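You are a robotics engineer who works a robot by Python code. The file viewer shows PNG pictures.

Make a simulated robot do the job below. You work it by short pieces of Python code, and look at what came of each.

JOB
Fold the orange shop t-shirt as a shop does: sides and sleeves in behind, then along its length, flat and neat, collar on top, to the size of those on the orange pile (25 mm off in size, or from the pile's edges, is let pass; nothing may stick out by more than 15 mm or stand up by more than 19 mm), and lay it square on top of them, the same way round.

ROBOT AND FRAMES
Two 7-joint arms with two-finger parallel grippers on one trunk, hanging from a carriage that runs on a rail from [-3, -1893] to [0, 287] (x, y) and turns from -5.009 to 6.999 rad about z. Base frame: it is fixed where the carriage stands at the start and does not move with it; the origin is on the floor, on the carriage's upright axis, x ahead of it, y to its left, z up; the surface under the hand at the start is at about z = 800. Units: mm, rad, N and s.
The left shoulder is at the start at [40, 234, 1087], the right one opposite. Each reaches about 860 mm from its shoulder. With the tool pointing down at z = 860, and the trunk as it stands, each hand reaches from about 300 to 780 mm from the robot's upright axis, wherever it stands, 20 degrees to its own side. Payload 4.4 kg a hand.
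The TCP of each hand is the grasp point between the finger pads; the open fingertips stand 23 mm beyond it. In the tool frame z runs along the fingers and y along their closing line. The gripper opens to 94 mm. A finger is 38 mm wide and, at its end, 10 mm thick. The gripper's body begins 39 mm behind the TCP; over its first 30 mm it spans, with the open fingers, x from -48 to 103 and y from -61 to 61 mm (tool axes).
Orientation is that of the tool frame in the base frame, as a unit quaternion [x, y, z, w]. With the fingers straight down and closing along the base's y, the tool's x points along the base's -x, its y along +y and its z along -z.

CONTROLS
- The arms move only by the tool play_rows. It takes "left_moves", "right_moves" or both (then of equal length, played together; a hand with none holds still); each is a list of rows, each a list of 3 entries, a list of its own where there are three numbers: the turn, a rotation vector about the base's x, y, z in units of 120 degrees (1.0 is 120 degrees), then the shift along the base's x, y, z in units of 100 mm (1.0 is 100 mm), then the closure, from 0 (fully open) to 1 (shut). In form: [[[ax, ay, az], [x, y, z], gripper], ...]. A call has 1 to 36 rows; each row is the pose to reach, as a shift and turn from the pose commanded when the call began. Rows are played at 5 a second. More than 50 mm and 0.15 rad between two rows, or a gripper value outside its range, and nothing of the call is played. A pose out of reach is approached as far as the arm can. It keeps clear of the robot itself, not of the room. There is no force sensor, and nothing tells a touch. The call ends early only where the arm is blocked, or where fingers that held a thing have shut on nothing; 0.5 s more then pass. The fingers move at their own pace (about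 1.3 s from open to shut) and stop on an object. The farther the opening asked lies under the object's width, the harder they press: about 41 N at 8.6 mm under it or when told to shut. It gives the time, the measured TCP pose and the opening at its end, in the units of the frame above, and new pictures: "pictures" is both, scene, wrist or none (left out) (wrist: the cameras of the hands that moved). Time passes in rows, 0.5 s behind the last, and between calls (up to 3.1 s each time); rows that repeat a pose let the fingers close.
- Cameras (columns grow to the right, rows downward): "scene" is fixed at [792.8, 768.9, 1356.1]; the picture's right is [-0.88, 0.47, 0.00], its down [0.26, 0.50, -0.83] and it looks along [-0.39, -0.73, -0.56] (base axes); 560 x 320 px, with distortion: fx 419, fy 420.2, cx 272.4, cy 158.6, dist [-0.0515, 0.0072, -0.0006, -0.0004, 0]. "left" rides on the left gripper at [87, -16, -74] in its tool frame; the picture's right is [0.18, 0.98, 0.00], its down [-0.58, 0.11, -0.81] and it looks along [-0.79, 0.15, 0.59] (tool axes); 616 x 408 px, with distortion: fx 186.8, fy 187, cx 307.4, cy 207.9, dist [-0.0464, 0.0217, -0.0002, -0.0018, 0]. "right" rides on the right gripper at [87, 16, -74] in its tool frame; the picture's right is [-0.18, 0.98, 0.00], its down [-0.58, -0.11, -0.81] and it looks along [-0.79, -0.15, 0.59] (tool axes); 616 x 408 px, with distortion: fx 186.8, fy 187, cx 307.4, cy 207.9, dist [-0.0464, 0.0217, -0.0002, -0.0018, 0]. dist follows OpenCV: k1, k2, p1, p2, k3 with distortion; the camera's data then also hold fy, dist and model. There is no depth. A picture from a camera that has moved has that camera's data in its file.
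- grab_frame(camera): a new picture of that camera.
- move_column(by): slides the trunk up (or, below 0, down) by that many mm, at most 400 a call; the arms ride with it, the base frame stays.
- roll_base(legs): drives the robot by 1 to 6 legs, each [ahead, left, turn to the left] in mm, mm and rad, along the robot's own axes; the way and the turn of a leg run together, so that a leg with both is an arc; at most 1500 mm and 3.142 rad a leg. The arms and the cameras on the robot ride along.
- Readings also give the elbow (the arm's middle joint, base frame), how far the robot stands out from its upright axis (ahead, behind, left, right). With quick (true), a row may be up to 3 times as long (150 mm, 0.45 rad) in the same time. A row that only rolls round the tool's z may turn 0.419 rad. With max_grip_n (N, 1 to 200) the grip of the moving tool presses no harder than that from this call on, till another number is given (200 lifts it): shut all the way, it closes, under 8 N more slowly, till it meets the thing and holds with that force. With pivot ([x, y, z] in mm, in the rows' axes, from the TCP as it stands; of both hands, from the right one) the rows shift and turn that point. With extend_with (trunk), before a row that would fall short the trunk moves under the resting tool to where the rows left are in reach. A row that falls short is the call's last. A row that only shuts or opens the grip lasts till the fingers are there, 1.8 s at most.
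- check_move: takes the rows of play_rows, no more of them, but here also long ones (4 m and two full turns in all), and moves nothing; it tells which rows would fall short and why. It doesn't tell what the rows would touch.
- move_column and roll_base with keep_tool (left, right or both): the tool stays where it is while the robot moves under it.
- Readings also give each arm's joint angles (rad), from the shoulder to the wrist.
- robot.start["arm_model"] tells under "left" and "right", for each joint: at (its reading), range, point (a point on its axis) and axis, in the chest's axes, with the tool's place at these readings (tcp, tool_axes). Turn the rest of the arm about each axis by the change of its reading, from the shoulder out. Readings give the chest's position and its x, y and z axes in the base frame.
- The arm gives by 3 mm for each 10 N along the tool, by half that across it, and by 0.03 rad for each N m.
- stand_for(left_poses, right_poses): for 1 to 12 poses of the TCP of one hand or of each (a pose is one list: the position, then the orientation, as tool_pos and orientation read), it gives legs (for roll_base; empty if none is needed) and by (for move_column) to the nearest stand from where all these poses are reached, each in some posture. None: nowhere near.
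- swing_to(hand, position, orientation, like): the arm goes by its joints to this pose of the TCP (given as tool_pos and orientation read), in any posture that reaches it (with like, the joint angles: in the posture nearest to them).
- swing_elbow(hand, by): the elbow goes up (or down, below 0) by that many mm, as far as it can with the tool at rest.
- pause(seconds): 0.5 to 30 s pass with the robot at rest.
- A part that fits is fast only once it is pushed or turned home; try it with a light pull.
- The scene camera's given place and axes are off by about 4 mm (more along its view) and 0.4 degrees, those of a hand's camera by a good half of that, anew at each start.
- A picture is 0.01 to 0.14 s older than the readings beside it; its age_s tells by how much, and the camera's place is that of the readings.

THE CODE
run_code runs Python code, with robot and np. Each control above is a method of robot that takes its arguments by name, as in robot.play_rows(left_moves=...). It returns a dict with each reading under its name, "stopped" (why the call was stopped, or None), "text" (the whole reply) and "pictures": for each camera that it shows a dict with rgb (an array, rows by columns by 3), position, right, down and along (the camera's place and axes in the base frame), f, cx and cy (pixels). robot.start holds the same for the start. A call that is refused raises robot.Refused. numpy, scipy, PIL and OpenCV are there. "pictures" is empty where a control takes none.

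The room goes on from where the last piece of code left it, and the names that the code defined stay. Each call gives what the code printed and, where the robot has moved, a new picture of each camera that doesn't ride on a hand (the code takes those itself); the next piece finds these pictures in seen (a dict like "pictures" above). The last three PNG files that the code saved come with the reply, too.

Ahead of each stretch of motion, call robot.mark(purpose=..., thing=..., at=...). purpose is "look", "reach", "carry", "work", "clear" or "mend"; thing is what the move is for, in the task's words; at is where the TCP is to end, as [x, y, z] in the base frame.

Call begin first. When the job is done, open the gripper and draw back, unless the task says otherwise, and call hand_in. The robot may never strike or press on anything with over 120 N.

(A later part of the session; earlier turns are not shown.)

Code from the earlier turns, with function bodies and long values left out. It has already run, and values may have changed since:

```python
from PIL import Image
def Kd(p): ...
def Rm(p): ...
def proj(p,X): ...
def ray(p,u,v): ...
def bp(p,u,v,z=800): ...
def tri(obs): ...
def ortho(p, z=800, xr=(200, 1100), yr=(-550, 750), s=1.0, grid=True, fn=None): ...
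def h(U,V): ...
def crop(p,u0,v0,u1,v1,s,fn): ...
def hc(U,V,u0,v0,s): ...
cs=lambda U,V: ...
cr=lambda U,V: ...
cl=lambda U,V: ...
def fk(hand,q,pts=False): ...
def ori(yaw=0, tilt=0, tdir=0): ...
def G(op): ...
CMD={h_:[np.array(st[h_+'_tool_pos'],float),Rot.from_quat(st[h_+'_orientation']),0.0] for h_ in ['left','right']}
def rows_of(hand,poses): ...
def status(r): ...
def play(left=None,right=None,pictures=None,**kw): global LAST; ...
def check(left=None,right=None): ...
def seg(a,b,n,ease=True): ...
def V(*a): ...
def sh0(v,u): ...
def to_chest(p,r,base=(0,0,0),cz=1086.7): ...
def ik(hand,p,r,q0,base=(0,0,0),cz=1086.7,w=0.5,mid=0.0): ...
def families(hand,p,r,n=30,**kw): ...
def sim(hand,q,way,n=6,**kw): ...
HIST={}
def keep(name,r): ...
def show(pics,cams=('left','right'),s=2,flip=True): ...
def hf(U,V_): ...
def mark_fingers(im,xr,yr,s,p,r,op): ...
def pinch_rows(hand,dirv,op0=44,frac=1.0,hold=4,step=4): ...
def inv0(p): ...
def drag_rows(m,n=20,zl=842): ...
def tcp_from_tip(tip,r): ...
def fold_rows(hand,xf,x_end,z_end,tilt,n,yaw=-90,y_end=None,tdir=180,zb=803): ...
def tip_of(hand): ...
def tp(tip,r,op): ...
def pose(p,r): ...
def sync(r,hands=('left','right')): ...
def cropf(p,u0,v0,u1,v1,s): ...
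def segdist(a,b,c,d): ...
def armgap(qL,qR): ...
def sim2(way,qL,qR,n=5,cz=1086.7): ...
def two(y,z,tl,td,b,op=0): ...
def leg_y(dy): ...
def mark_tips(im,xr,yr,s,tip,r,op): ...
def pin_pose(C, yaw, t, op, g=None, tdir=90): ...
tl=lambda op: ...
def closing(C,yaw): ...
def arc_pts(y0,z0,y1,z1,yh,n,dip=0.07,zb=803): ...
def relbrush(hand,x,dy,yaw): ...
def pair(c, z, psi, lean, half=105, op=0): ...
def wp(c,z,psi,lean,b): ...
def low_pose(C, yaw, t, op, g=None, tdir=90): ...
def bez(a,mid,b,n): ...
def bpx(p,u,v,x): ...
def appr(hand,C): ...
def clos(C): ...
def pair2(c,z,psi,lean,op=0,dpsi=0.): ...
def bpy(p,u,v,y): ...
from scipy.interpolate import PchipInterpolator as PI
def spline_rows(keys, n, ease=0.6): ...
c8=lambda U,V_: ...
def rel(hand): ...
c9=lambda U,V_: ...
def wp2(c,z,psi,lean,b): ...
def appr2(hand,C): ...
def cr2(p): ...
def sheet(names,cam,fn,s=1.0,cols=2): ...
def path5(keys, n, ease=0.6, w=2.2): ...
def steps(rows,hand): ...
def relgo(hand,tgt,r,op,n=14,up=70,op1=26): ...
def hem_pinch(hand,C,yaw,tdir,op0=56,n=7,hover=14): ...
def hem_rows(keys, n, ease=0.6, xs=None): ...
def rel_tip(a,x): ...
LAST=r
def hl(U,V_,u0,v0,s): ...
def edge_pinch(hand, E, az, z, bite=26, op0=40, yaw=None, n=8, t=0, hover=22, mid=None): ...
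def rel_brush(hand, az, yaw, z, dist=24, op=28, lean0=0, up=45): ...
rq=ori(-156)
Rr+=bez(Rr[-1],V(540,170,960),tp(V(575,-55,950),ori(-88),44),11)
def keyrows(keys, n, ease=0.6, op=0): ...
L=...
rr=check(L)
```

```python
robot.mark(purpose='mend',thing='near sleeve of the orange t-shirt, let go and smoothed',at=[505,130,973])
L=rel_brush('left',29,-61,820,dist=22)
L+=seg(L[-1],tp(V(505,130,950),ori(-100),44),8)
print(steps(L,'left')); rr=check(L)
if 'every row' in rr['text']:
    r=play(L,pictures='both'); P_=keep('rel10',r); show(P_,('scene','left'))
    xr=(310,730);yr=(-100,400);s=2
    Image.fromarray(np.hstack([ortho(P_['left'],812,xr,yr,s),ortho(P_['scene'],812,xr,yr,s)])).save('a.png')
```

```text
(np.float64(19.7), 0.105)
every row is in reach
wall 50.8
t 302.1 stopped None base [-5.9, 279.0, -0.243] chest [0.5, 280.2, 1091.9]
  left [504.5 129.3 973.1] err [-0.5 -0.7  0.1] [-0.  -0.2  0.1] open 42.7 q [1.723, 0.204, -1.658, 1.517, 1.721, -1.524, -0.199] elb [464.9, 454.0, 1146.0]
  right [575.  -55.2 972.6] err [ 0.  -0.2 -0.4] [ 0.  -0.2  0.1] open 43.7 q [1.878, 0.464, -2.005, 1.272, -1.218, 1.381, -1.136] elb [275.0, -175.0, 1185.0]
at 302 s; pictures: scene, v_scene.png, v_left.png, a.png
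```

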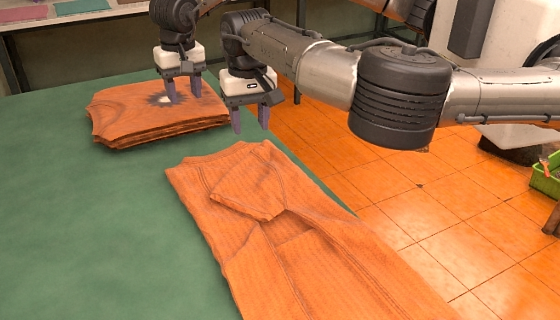

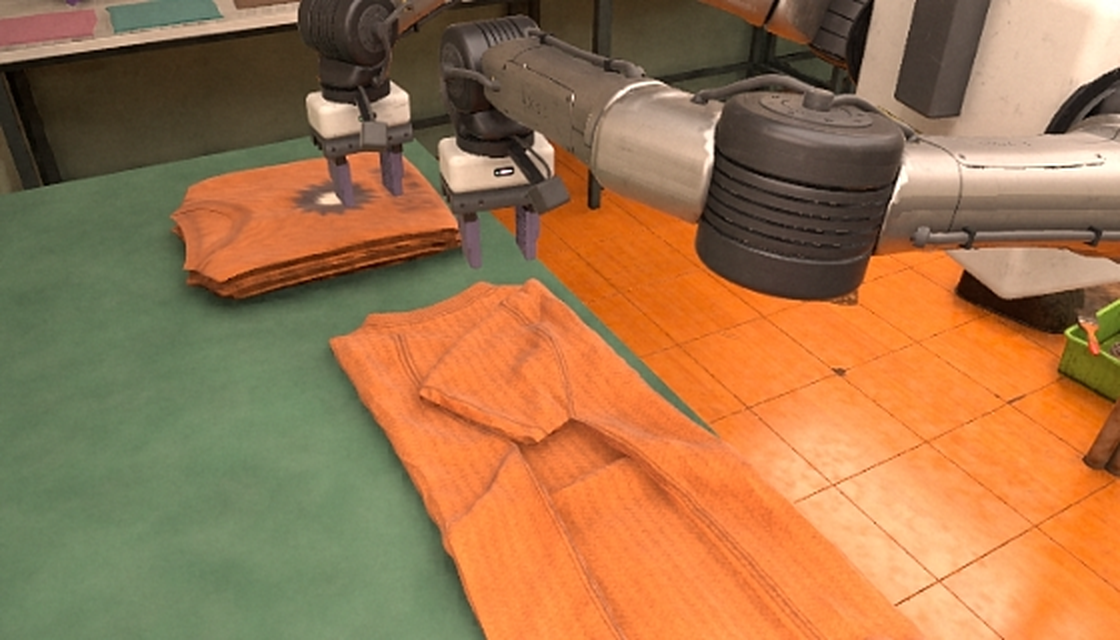

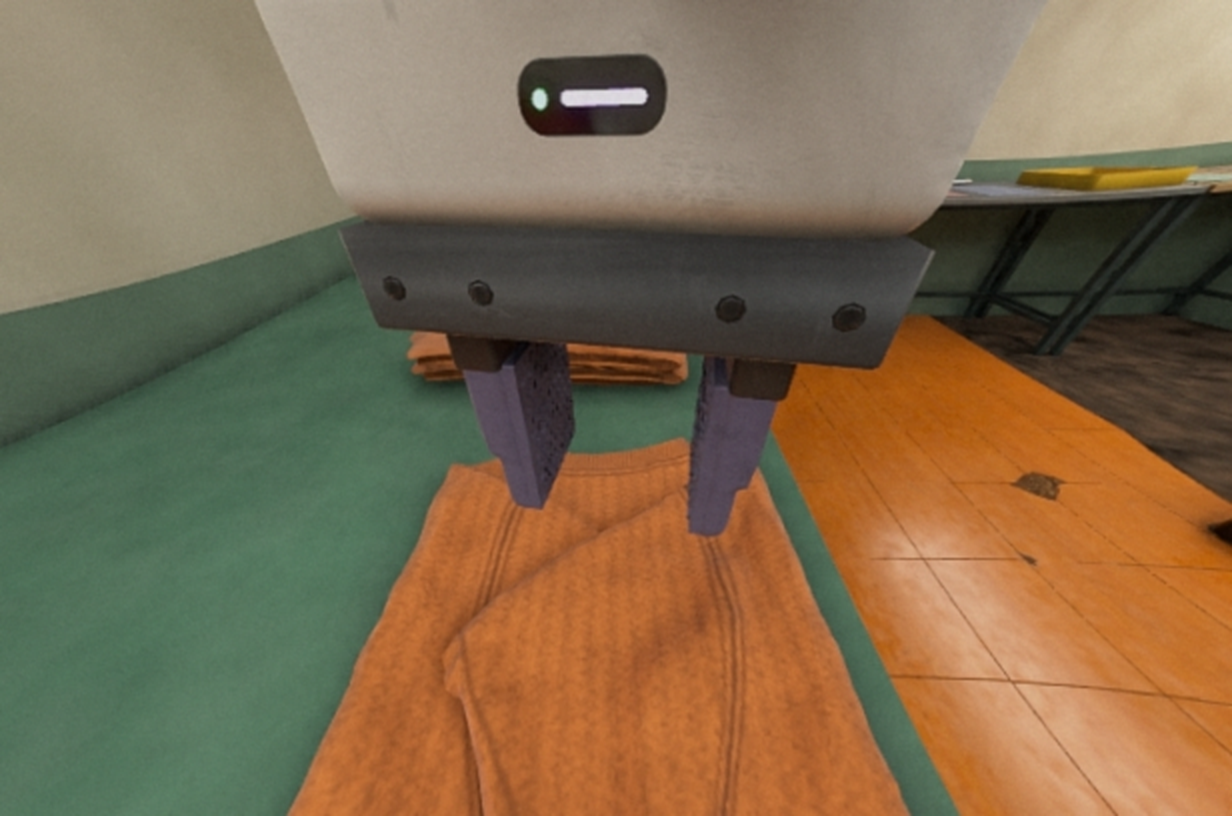

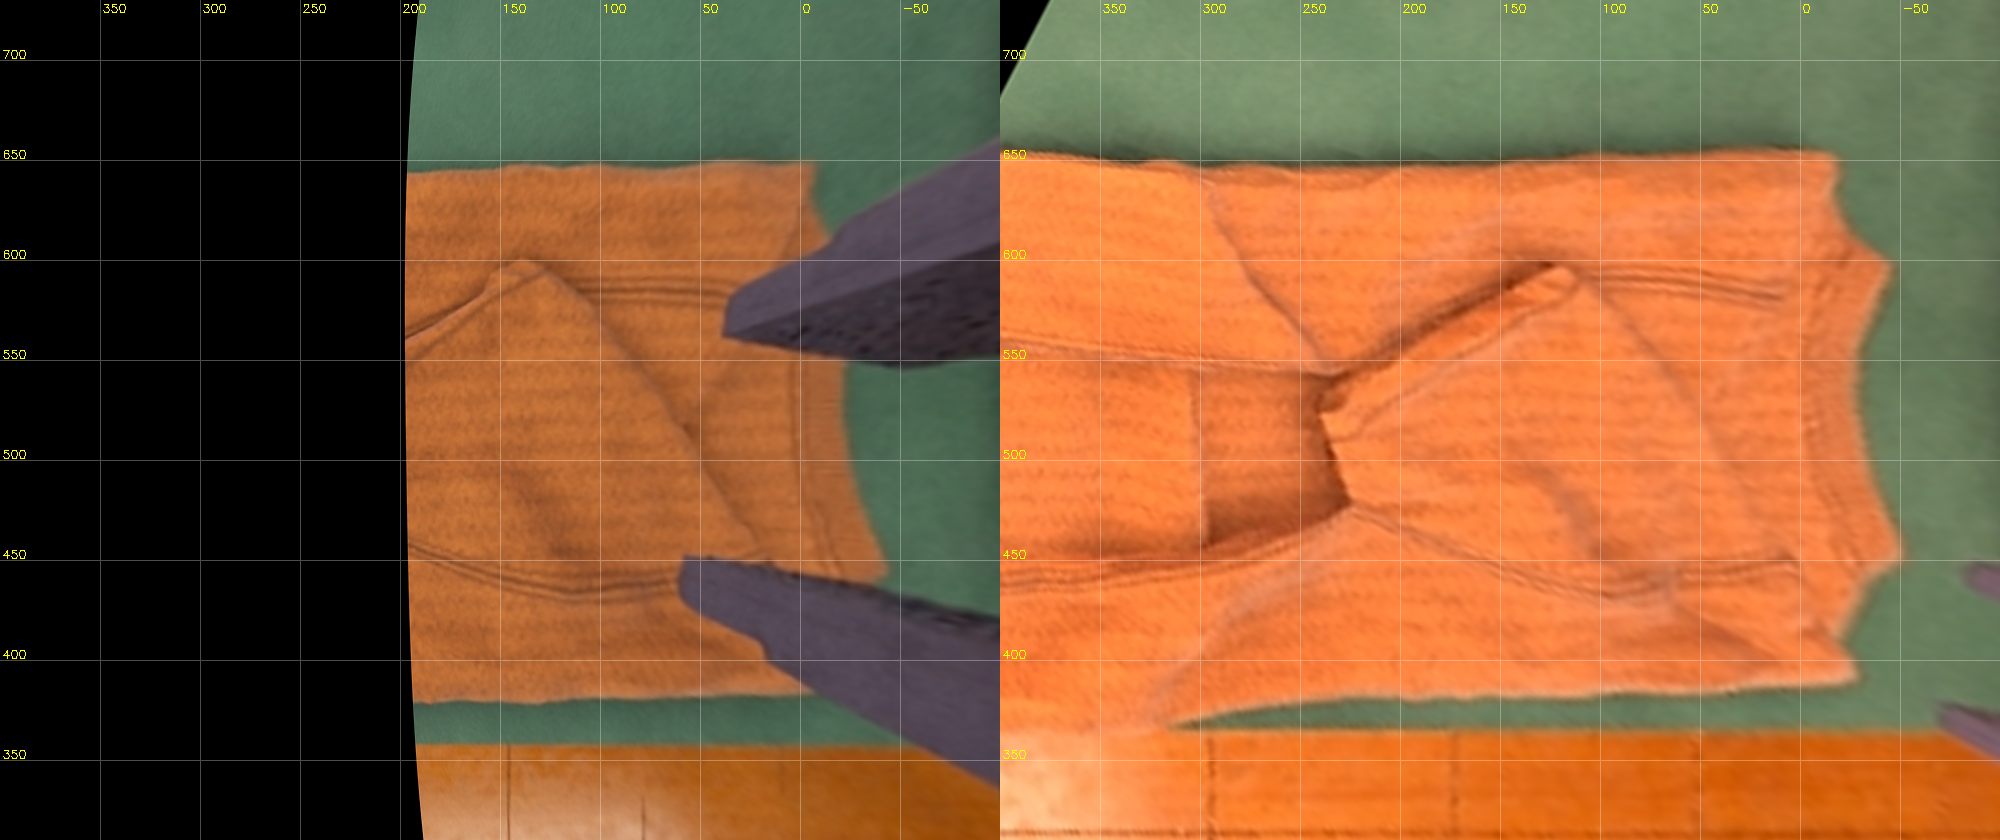

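```python
robot.mark(purpose='mend',thing='lower side flaps of the orange t-shirt',at=[420,600,973])
r=robot.roll_base(legs=[[0,0,float(np.radians(41)-LAST['robot x, y, heading'][2])]]); LAST=r; sync(r); status(r)
pics={c:robot.grab_frame(camera=c)['pictures'][c] for c in ('scene','left','right')}; HIST['look11']=P_=pics; show(pics,('left','right'))
xr=(320,720);yr=(150,720);s=1.7
Image.fromarray(np.hstack([ortho(P_['left'],810,xr,yr,s),ortho(P_['right'],810,xr,yr,s)])).save('a.png')
```

```text
t 305.0 stopped None base [-0.4, 281.6, 0.733] chest [0.7, 279.9, 1092.0]
  left [408.9 612.2 972.8] err [0. 0. 0.] [0. 0. 0.] open 42.7 q [1.723, 0.206, -1.658, 1.517, 1.721, -1.522, -0.199] elb [118.0, 762.0, 1146.0]
  right [601.3 566.1 972.7] err [0. 0. 0.] [0. 0. 0.] open 43.7 q [1.878, 0.464, -2.005, 1.272, -1.218, 1.381, -1.136] elb [531.0, 250.0, 1185.0]
at 305 s; pictures: scene, v_left.png, v_right.png, a.png
```

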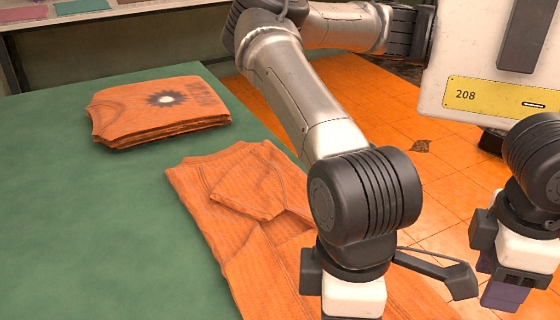

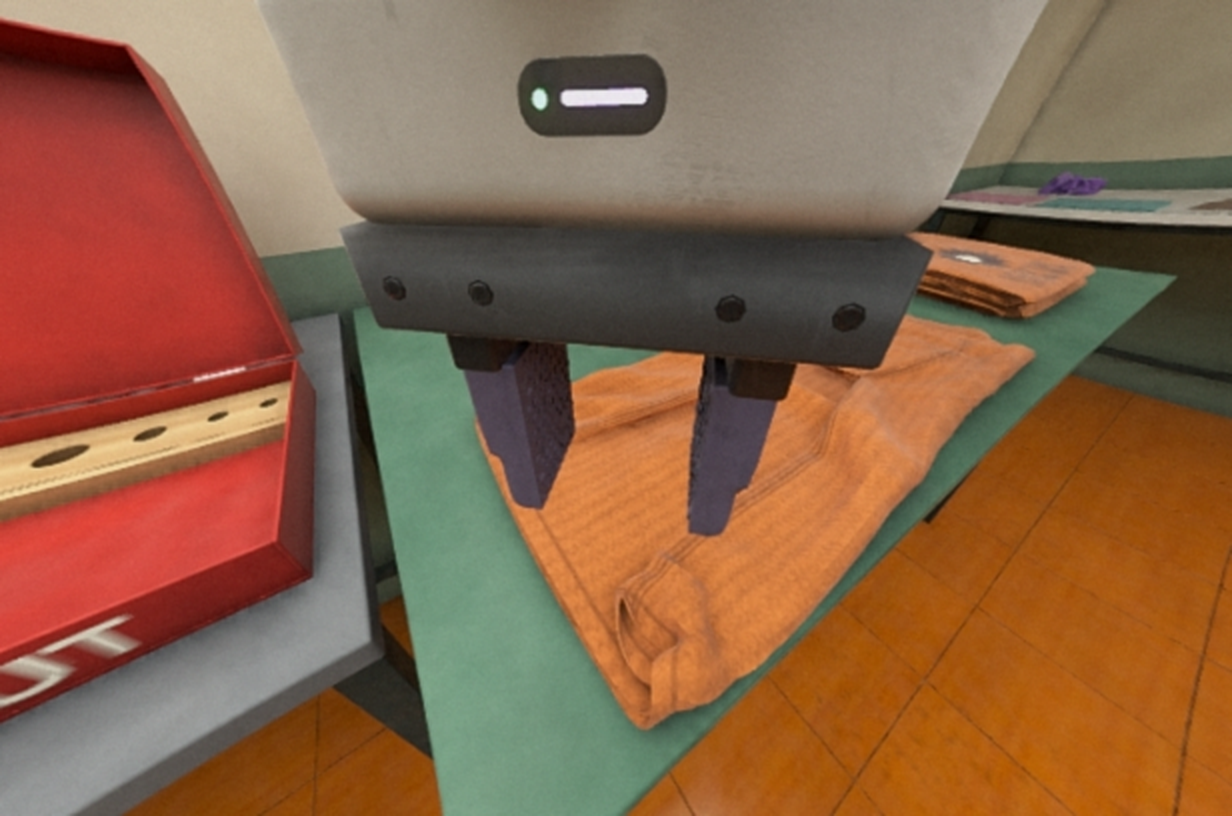

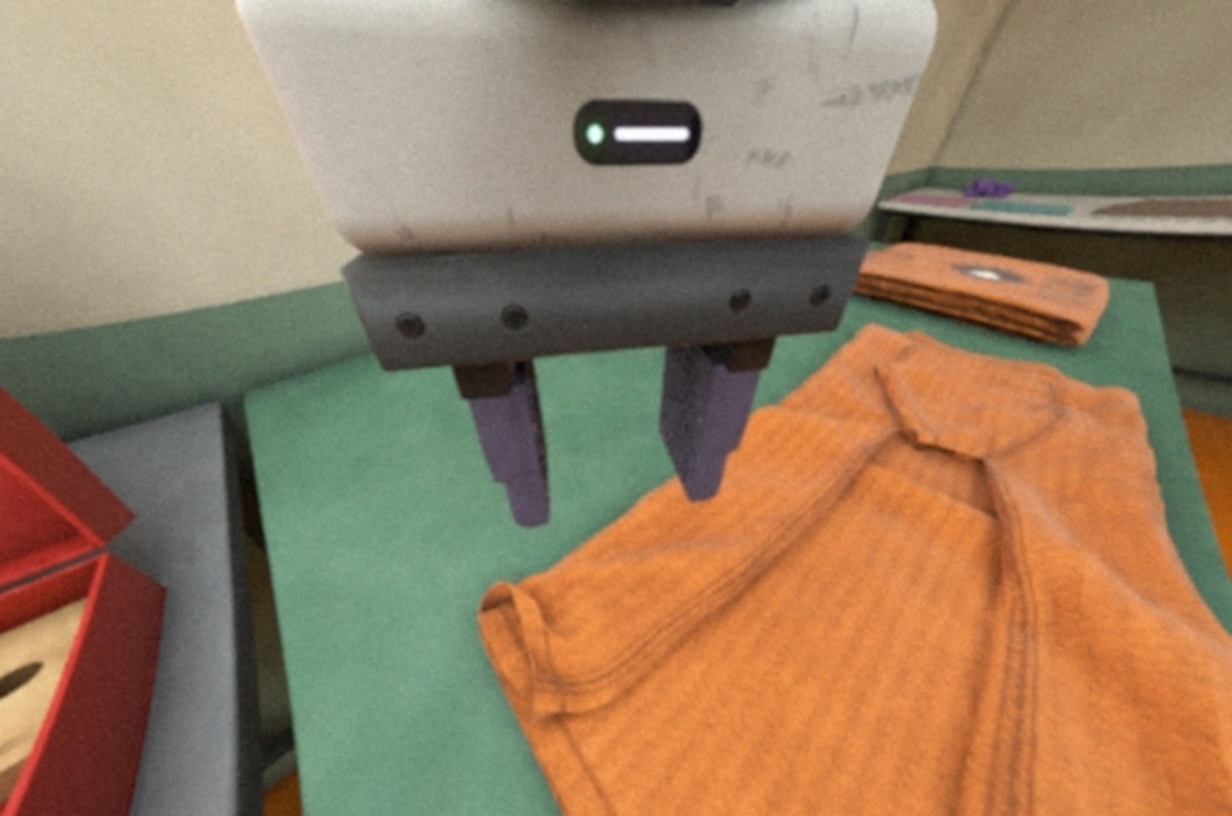

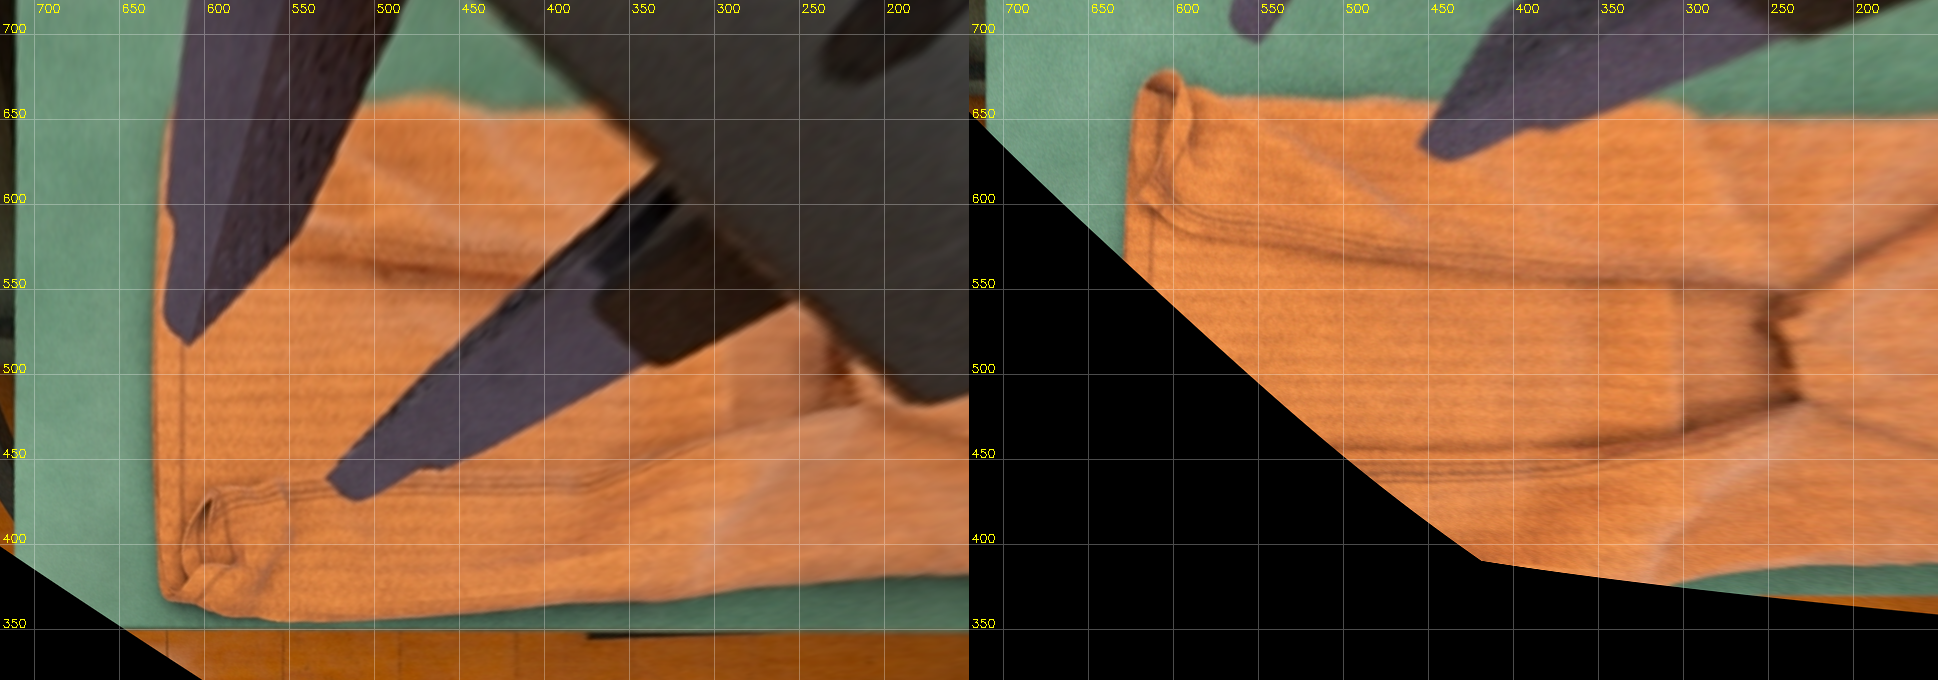

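```python
A=cropf(P_['left'],285,255,385,375,8); B=cropf(P_['right'],225,265,325,385,8)
Image.fromarray(np.hstack([A,B])).save('a.png')
Q=HIST['open7']
A=cropf(Q['left'],210,275,310,395,8); B=cropf(Q['right'],160,280,260,400,8)
Image.fromarray(np.hstack([A,B])).save('b.png')
```

```text
at 305 s; pictures: a.png, b.png
```

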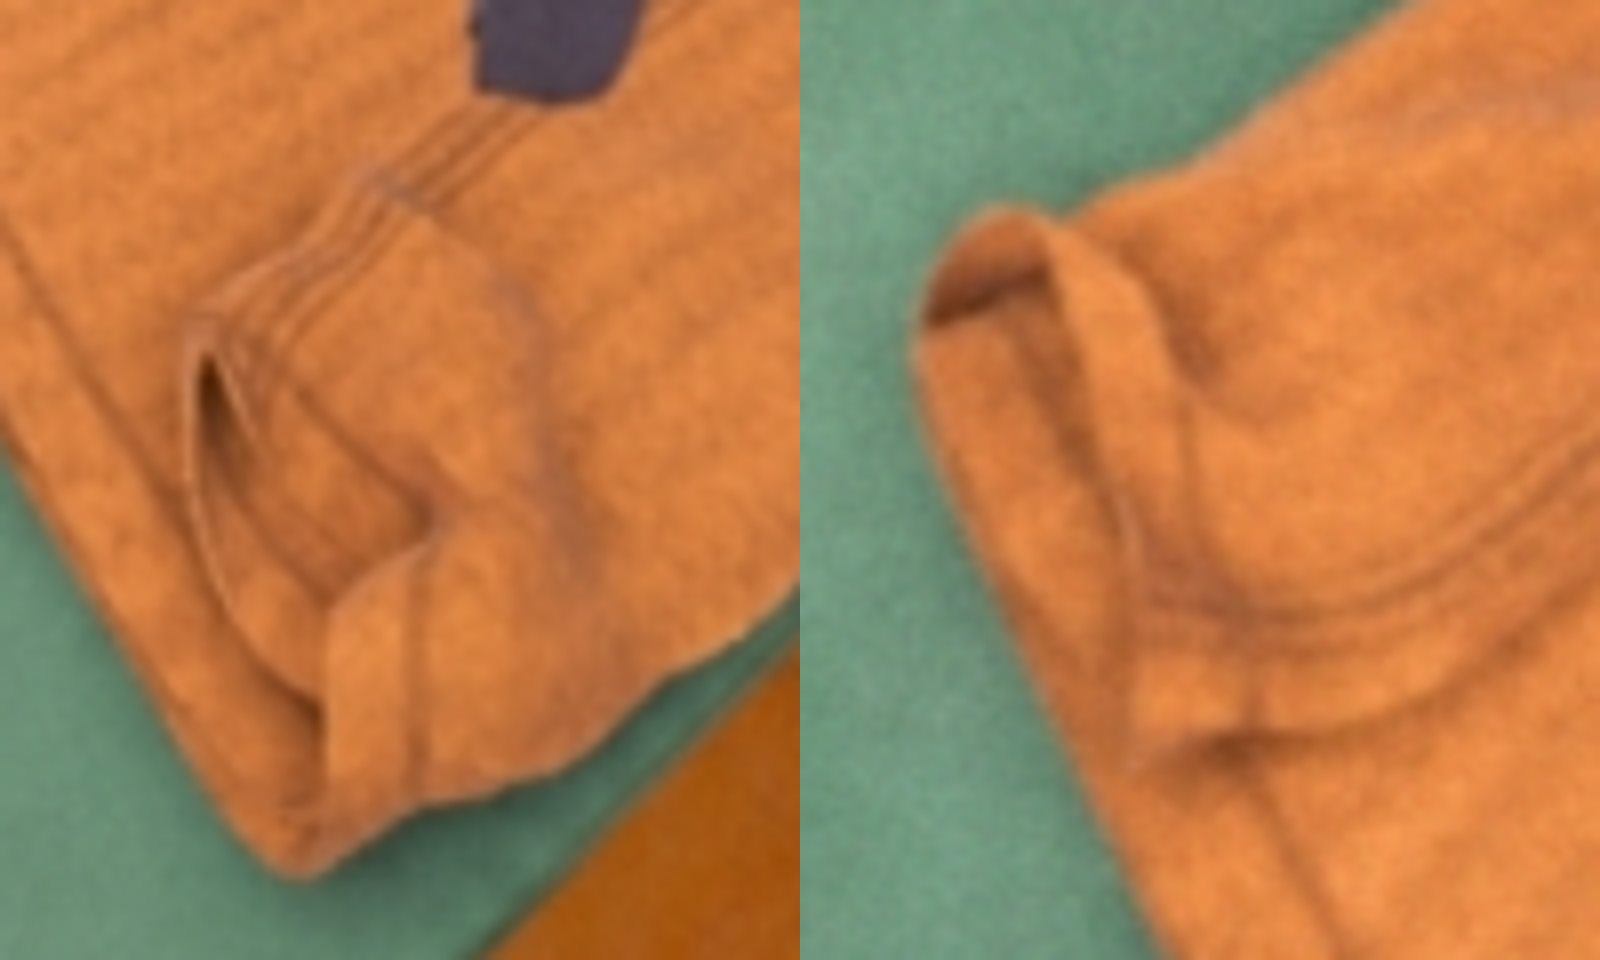

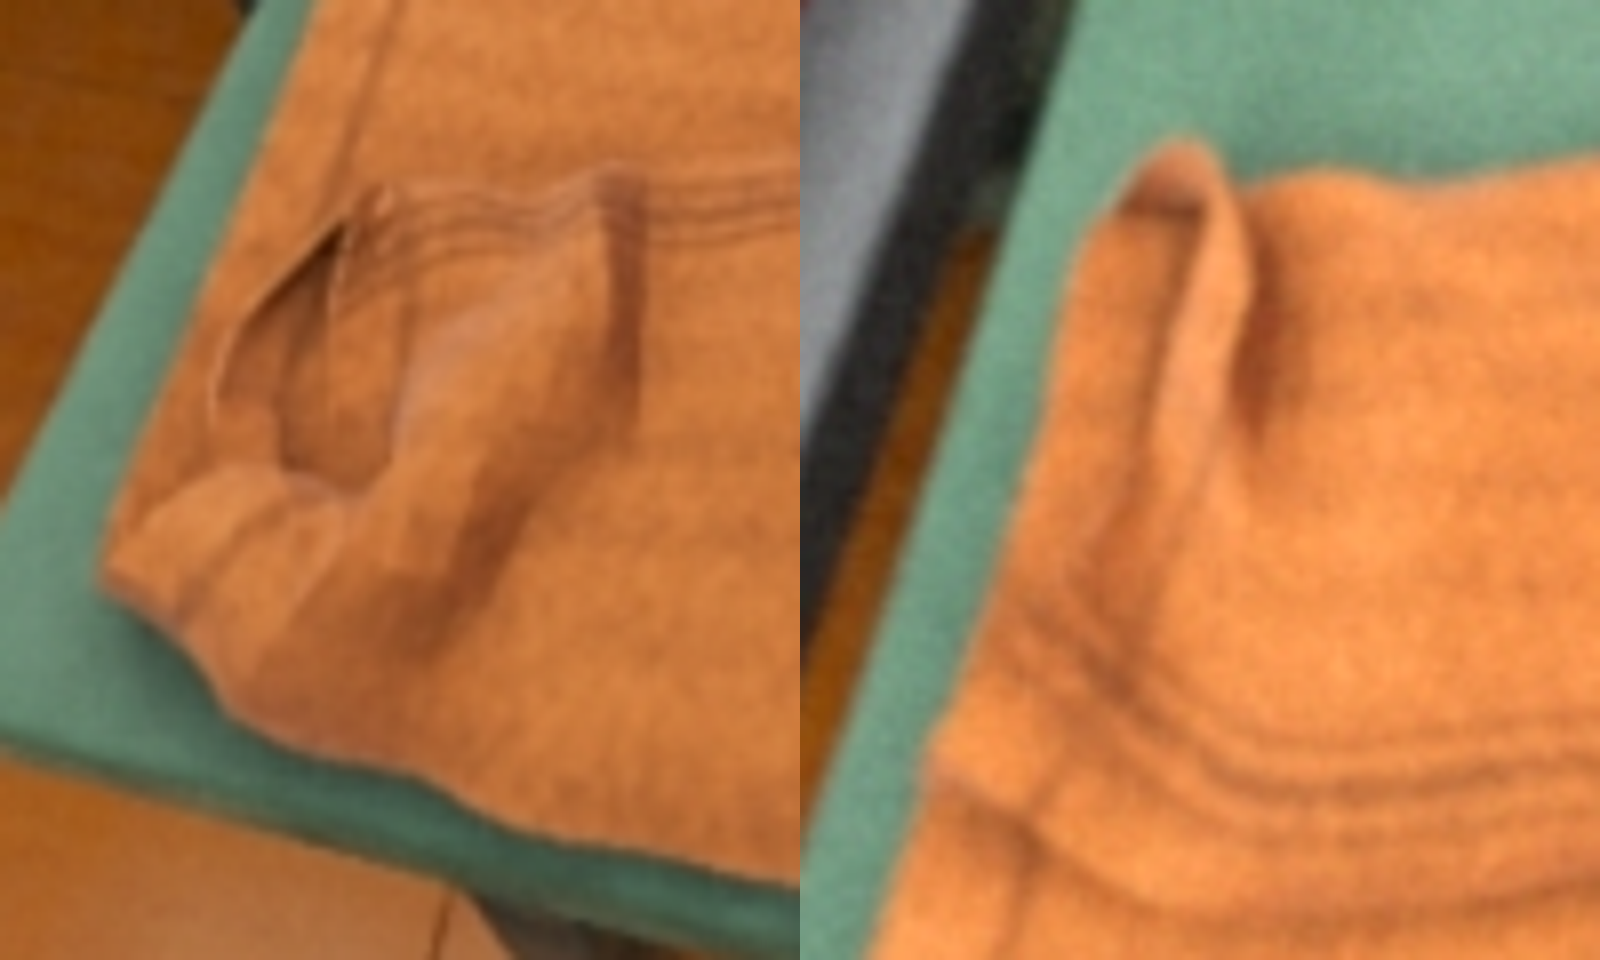

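```python
robot.mark(purpose='mend',thing='near side flap of the orange t-shirt, drawn inward',at=[458,609,843])
L=edge_pinch('left',(431,597),40,807.5,bite=24,n=12)
Rr=edge_pinch('right',(447,380),0,807.5,bite=24,n=12,mid=V(450,400,985))
tL=L[-1][0]+L[-1][1].apply([0,0,23]); tR=Rr[-1][0]+Rr[-1][1].apply([0,0,23]); print(tL,tR)
L+=bez(L[-1],L[-1][0]+V(6,4,24),tp(tL+V(46,28,13),ori(-50),0),7)
Rr+=bez(Rr[-1],Rr[-1][0]+V(4,2,24),tp(tR+V(35,12,13),ori(-90),0),7)
print(len(L),steps(L,'left'),steps(Rr,'right')); rr=check(L,Rr)
print([ (round(np.linalg.norm(a[0]-b[0])),(a[0]-b[0]).round().tolist()) for a,b in zip(L[:13:2],Rr[:13:2])])
```

```text
[413.76400003 582.53727878 807.5       ] [424.5 380.  807.5]
33 (np.float64(12.8), 0.011) (np.float64(32.6), 0.105)
every row is in reach
[(187, [-176.0, 62.0, -7.0]), (170, [-133.0, 104.0, -23.0]), (175, [-88.0, 148.0, -35.0]), (193, [-51.0, 183.0, -35.0]), (207, [-28.0, 204.0, -23.0]), (214, [-17.0, 213.0, -7.0]), (215, [-15.0, 214.0, 0.0])]
at 305 s; pictures: scene
```

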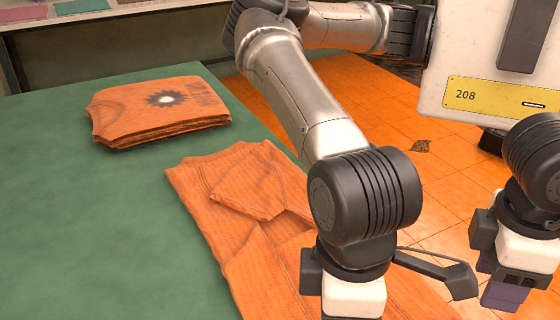

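```python
Rr=edge_pinch('right',(447,380),0,807.5,bite=24,n=12,mid=V(570,370,975))
Rr+=bez(Rr[-1],Rr[-1][0]+V(4,2,24),tp(tR+V(35,12,13),ori(-90),0),7)
print(len(L),steps(L,'left'),steps(Rr,'right')); rr=check(L,Rr)
print([ round(np.linalg.norm(a[0]-b[0])) for a,b in zip(L[:13],Rr[:13])])
if 'every row' in rr['text']:
    r=play(L,Rr,pictures='both'); P_=keep('pull11',r); show(P_,('left','right'))
    xr=(320,720);yr=(150,720);s=1.7
    Image.fromarray(np.hstack([ortho(P_['left'],810,xr,yr,s),ortho(P_['right'],810,xr,yr,s)])).save('a.png')
```

```text
33 (np.float64(12.8), 0.011) (np.float64(29.3), 0.105)
every row is in reach
[199, 202, 207, 213, 220, 224, 227, 227, 225, 221, 218, 215, 215]
wall 103.1
t 312.1 stopped None base [-0.4, 281.7, 0.733] chest [0.4, 280.0, 1095.1]
  left [459.2 611.  843.1] err [-0.6  0.5 -0.4] [-0.1  0.3 -0.1] open 2.6 q [1.513, 0.054, -1.752, 1.236, 1.581, -1.381, -0.419] elb [160.0, 724.0, 1068.0]
  right [459.  392.3 843. ] err [-0.5  0.3 -0.5] [-0.2 -0.  -0. ] open 2.2 q [1.805, 0.848, -2.152, 2.161, -1.665, 1.154, 0.447] elb [559.0, 113.0, 1141.0]
at 312 s; pictures: scene, v_left.png, v_right.png, a.png
```

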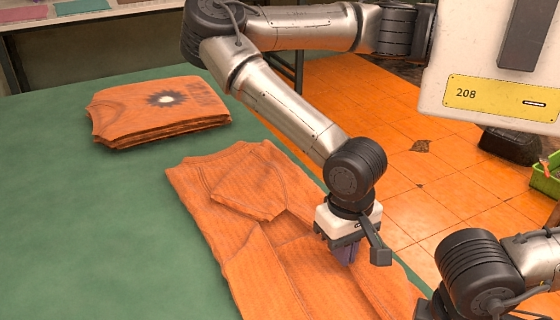

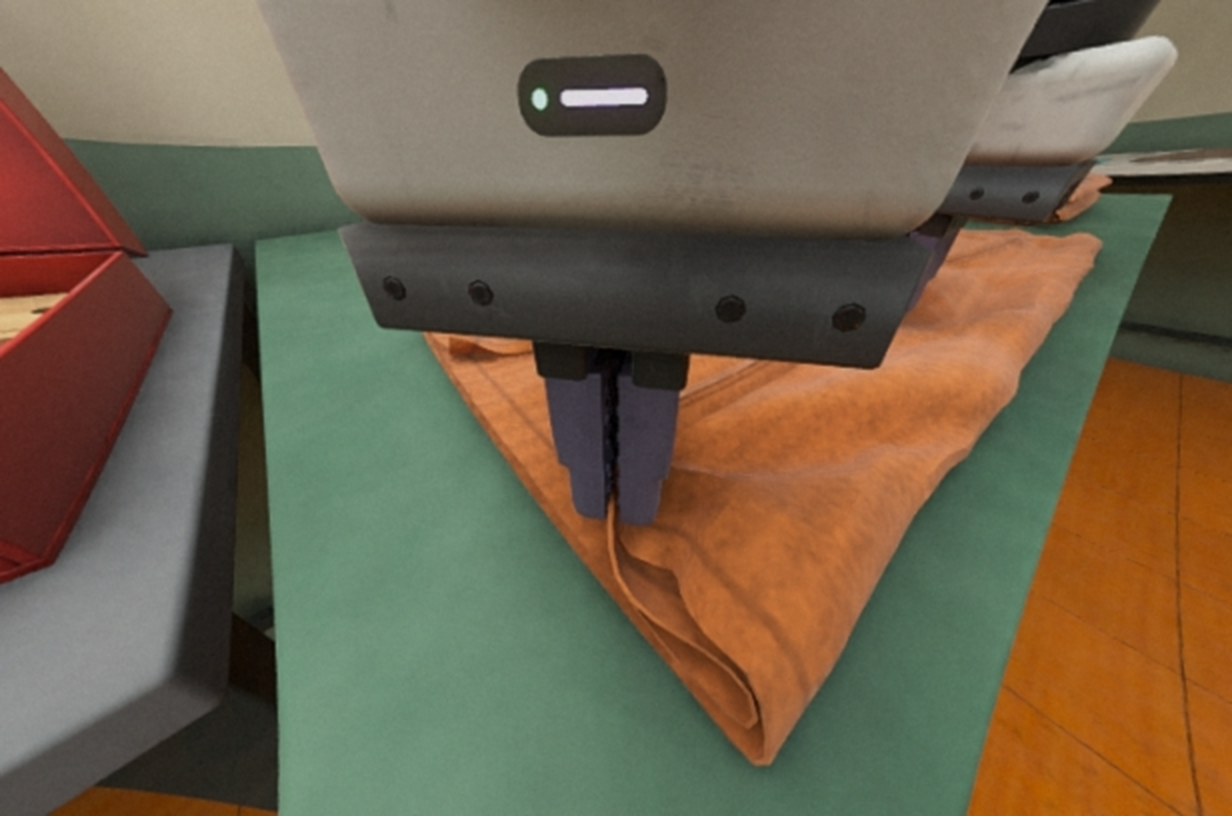

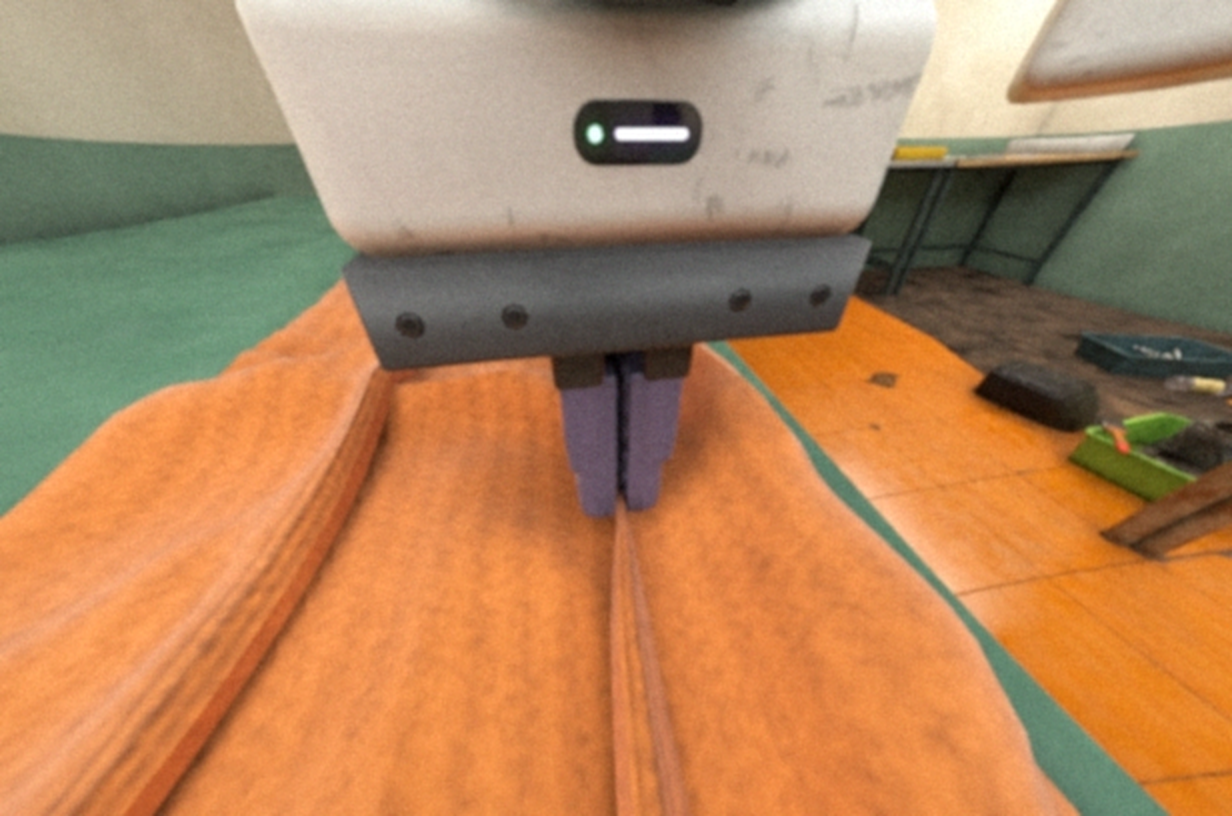

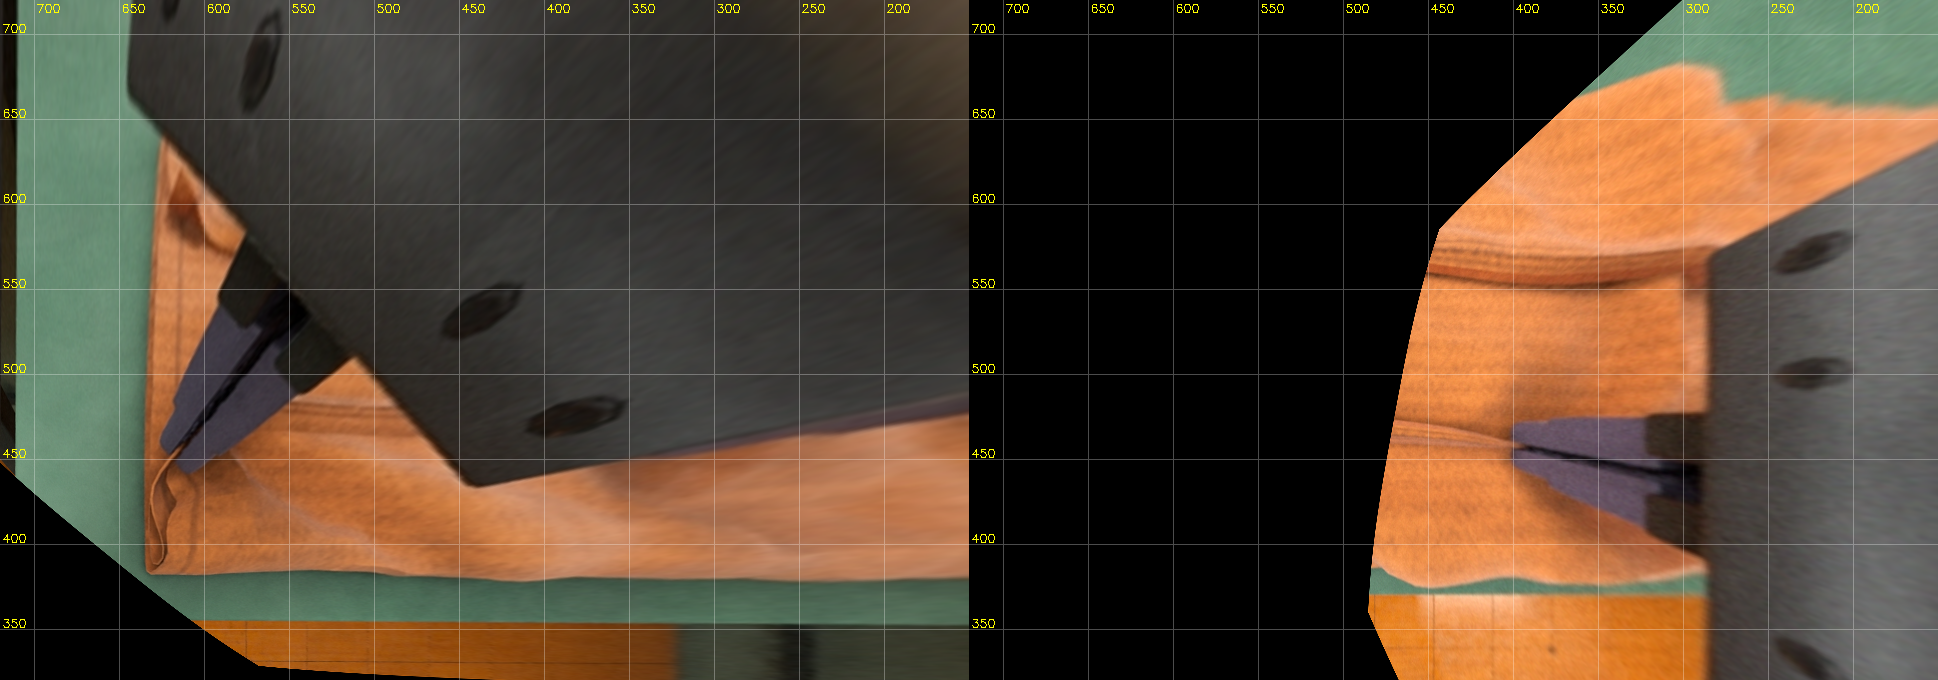

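```python
robot.mark(purpose='mend',thing='far side flap of the orange t-shirt',at=[604,606,893])
L=rel_brush('left',40,-50,812.5,dist=18); Rr=rel_brush('right',0,-90,813,dist=18)
L+=seg(L[-1],tp(V(385,625,915),ori(-10),50),13)
Rr+=bez(Rr[-1],V(610,420,940),tp(V(607,607,868),ori(-130),42),13)
print(len(L),steps(L,'left'),steps(Rr,'right')); rr=check(L,Rr)
print([ round(np.linalg.norm(a[0]-b[0])) for a,b in zip(L[10:],Rr[10:])])
if 'every row' in rr['text']:
    r=play(L,Rr,pictures='both'); P_=keep('pre12',r); show(P_,('left','right'))
    xr=(320,720);yr=(150,720);s=1.7
    Image.fromarray(np.hstack([ortho(P_['left'],810,xr,yr,s),ortho(P_['right'],810,xr,yr,s)])).save('a.png')
```

```text
25 (np.float64(15.1), 0.067) (np.float64(26.0), 0.067)
every row is in reach
[236, 235, 233, 231, 229, 227, 224, 222, 220, 219, 218, 218, 221, 224, 228]
wall 57.3
t 318.2 stopped None base [-0.4, 281.7, 0.733] chest [0.6, 280.2, 1090.6]
  left [384.9 625.8 938.2] err [-0.1  0.8  0.2] [ 0.   0.2 -0.1] open 50.6 q [1.698, 0.274, -1.716, 1.609, 1.691, -1.459, 0.412] elb [99.0, 779.0, 1133.0]
  right [606.4 607.9 890.9] err [-0.6  0.9 -0.1] [-0.2  0.2 -0.1] open 41.3 q [1.716, 0.332, -2.014, 1.061, -1.246, 1.306, 0.515] elb [520.0, 303.0, 1129.9]
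at 318 s; pictures: scene, v_left.png, v_right.png, a.png
```

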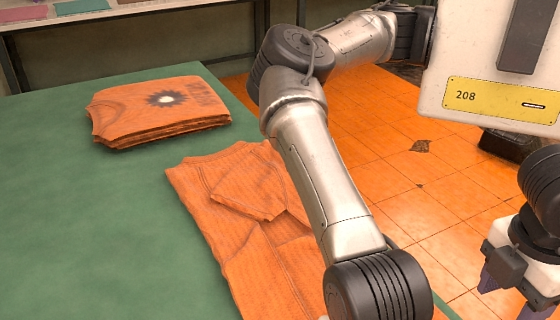

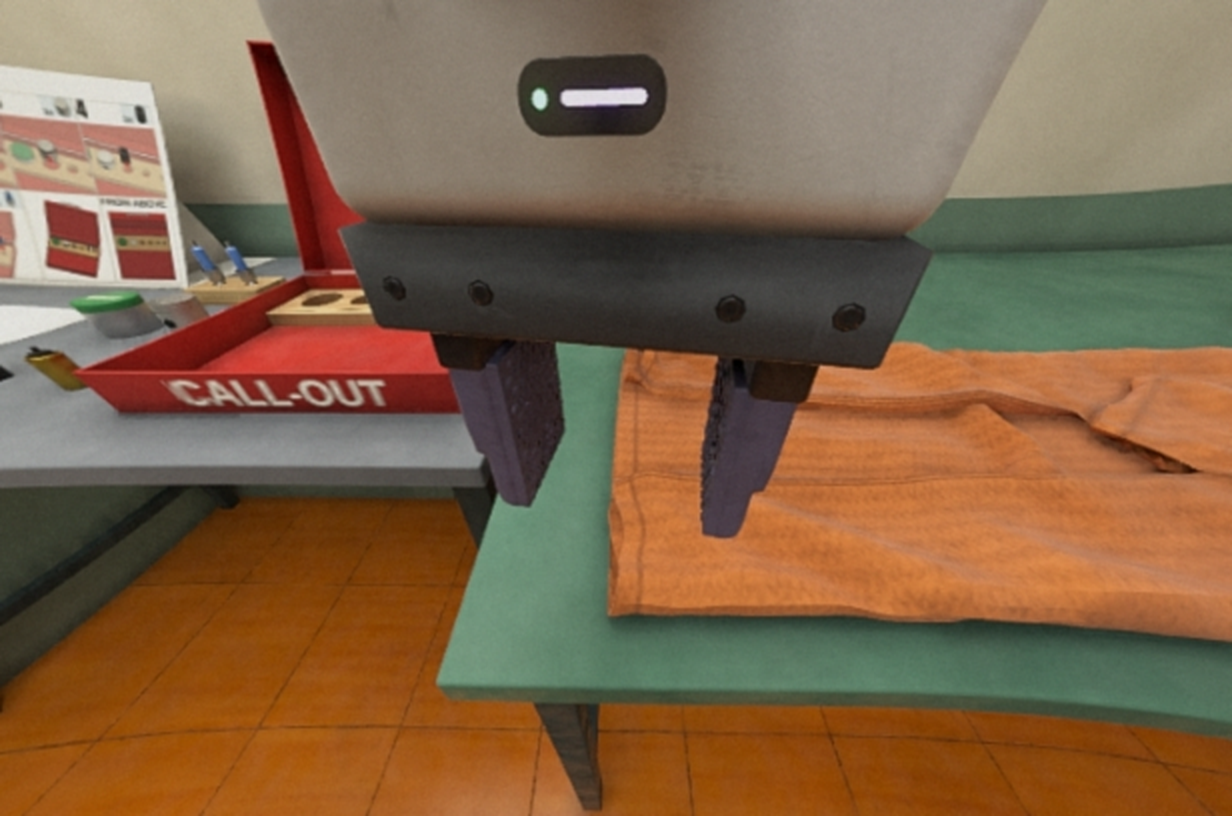

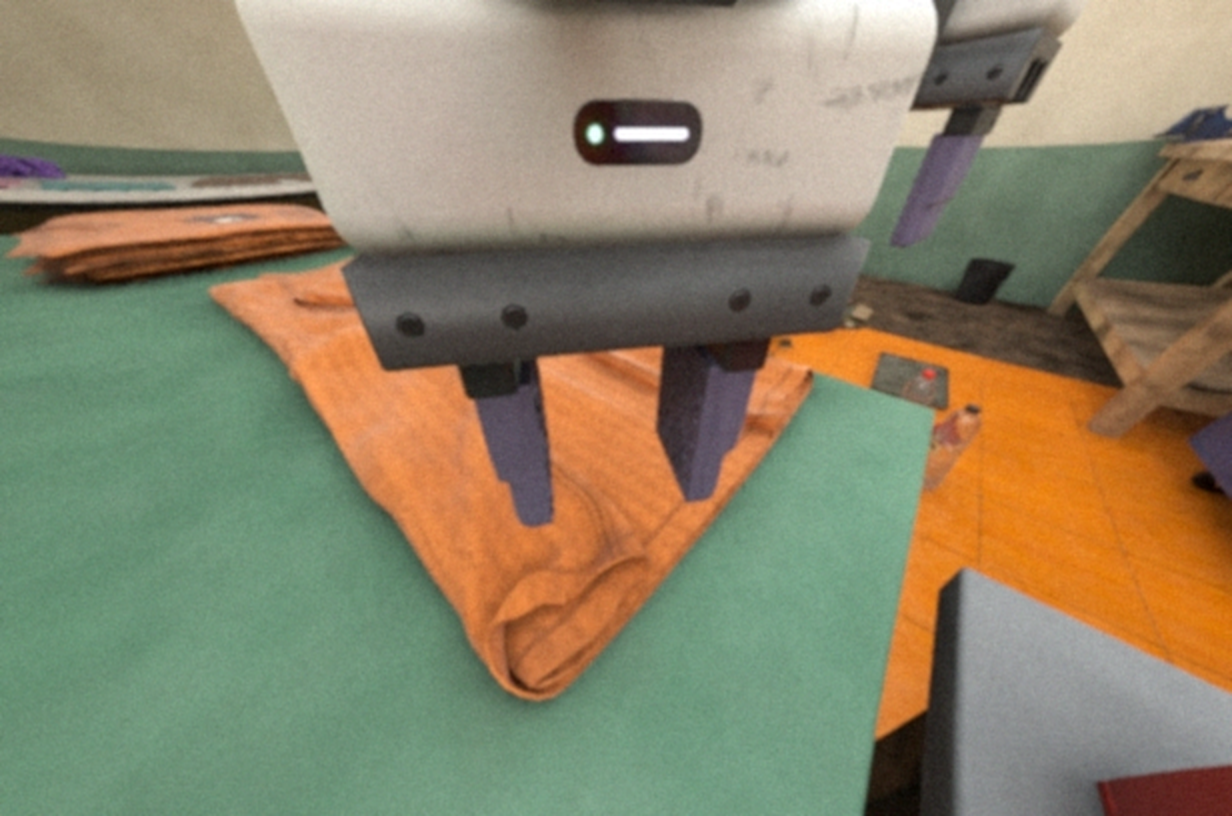

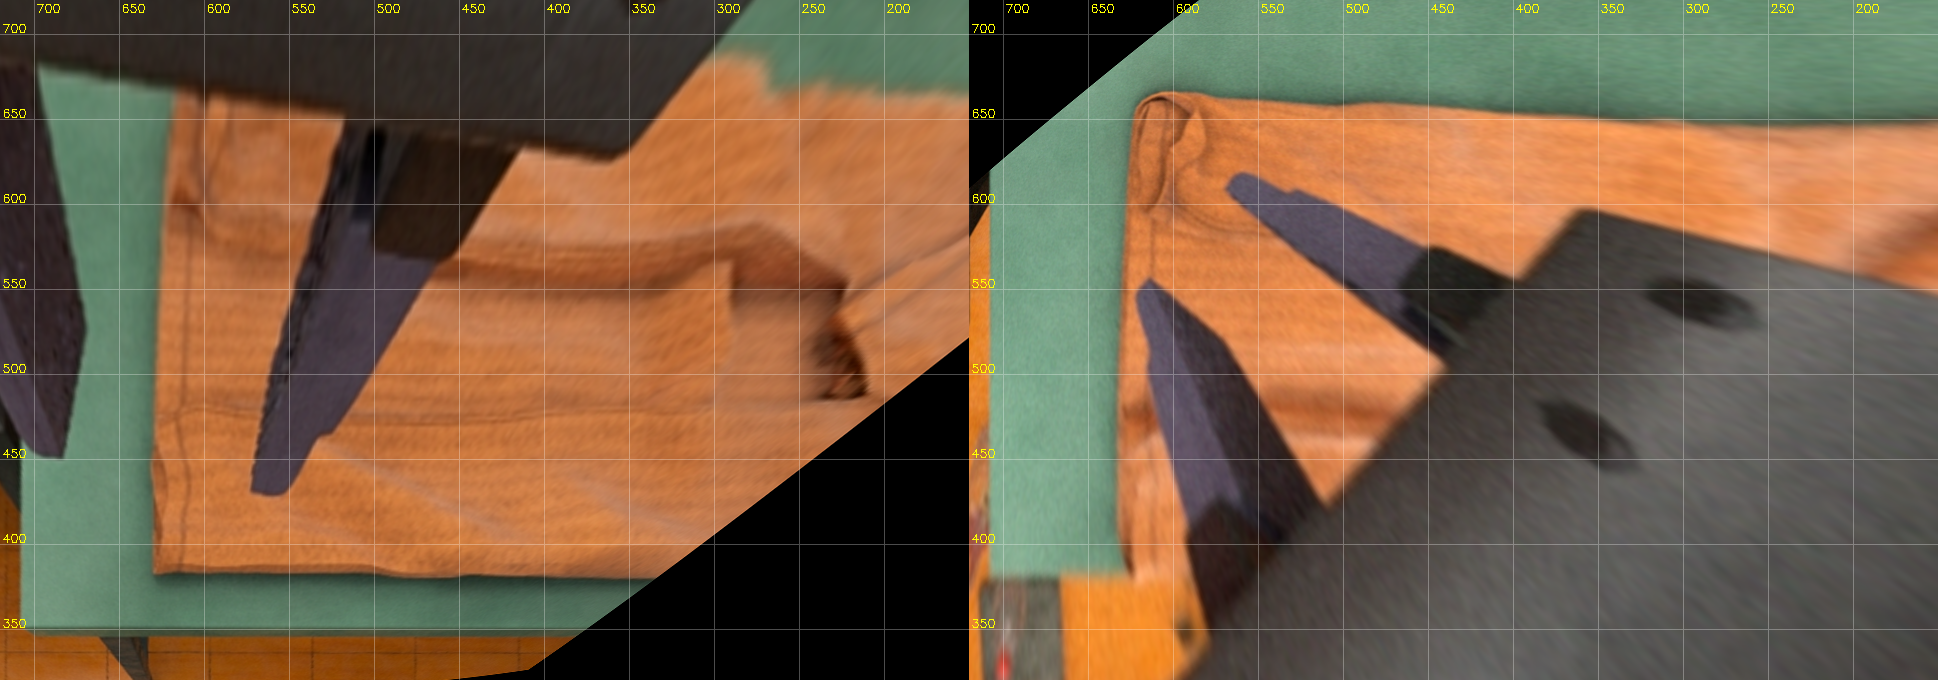

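```python
robot.mark(purpose='mend',thing='far side flap of the orange t-shirt, drawn inward',at=[565,613,843])
Rr=edge_pinch('right',(596,613),140,807.5,bite=24,yaw=-130,n=4)
tR=Rr[-1][0]+Rr[-1][1].apply([0,0,23]); print(tR)
Rr+=bez(Rr[-1],Rr[-1][0]+V(-5,3,24),tp(tR+V(-47,15,13),ori(-130),0),7)
print(steps(Rr,'right')); rr=check(None,Rr)
if 'every row' in rr['text']:
    r=play(None,Rr,pictures='both'); P_=keep('pull12',r); P_['left']=robot.grab_frame(camera='left')['pictures']['left']; show(P_,('left','right'))
    xr=(320,720);yr=(150,720);s=1.7
    Image.fromarray(np.hstack([ortho(P_['left'],810,xr,yr,s),ortho(P_['right'],810,xr,yr,s)])).save('a.png')
```

```text
[613.23599997 598.53727878 807.5       ]
(np.float64(11.7), 0.0)
every row is in reach
wall 90.6
t 323.5 stopped None base [-0.4, 281.7, 0.733] chest [0.5, 280.2, 1093.2]
  left [384.8 625.6 938. ] err [-0.2  0.6  0. ] [ 0.   0.2 -0.1] open 50.6 q [1.695, 0.274, -1.717, 1.609, 1.688, -1.457, 0.412] elb [99.0, 779.0, 1134.0]
  right [566.1 613.9 843.7] err [-0.1  0.4  0.2] [-0.3  0.   0.1] open 2.9 q [1.669, 0.312, -2.047, 1.164, -1.293, 1.21, 0.637] elb [517.0, 310.0, 1115.0]
at 324 s; pictures: scene, v_left.png, v_right.png, a.png
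```

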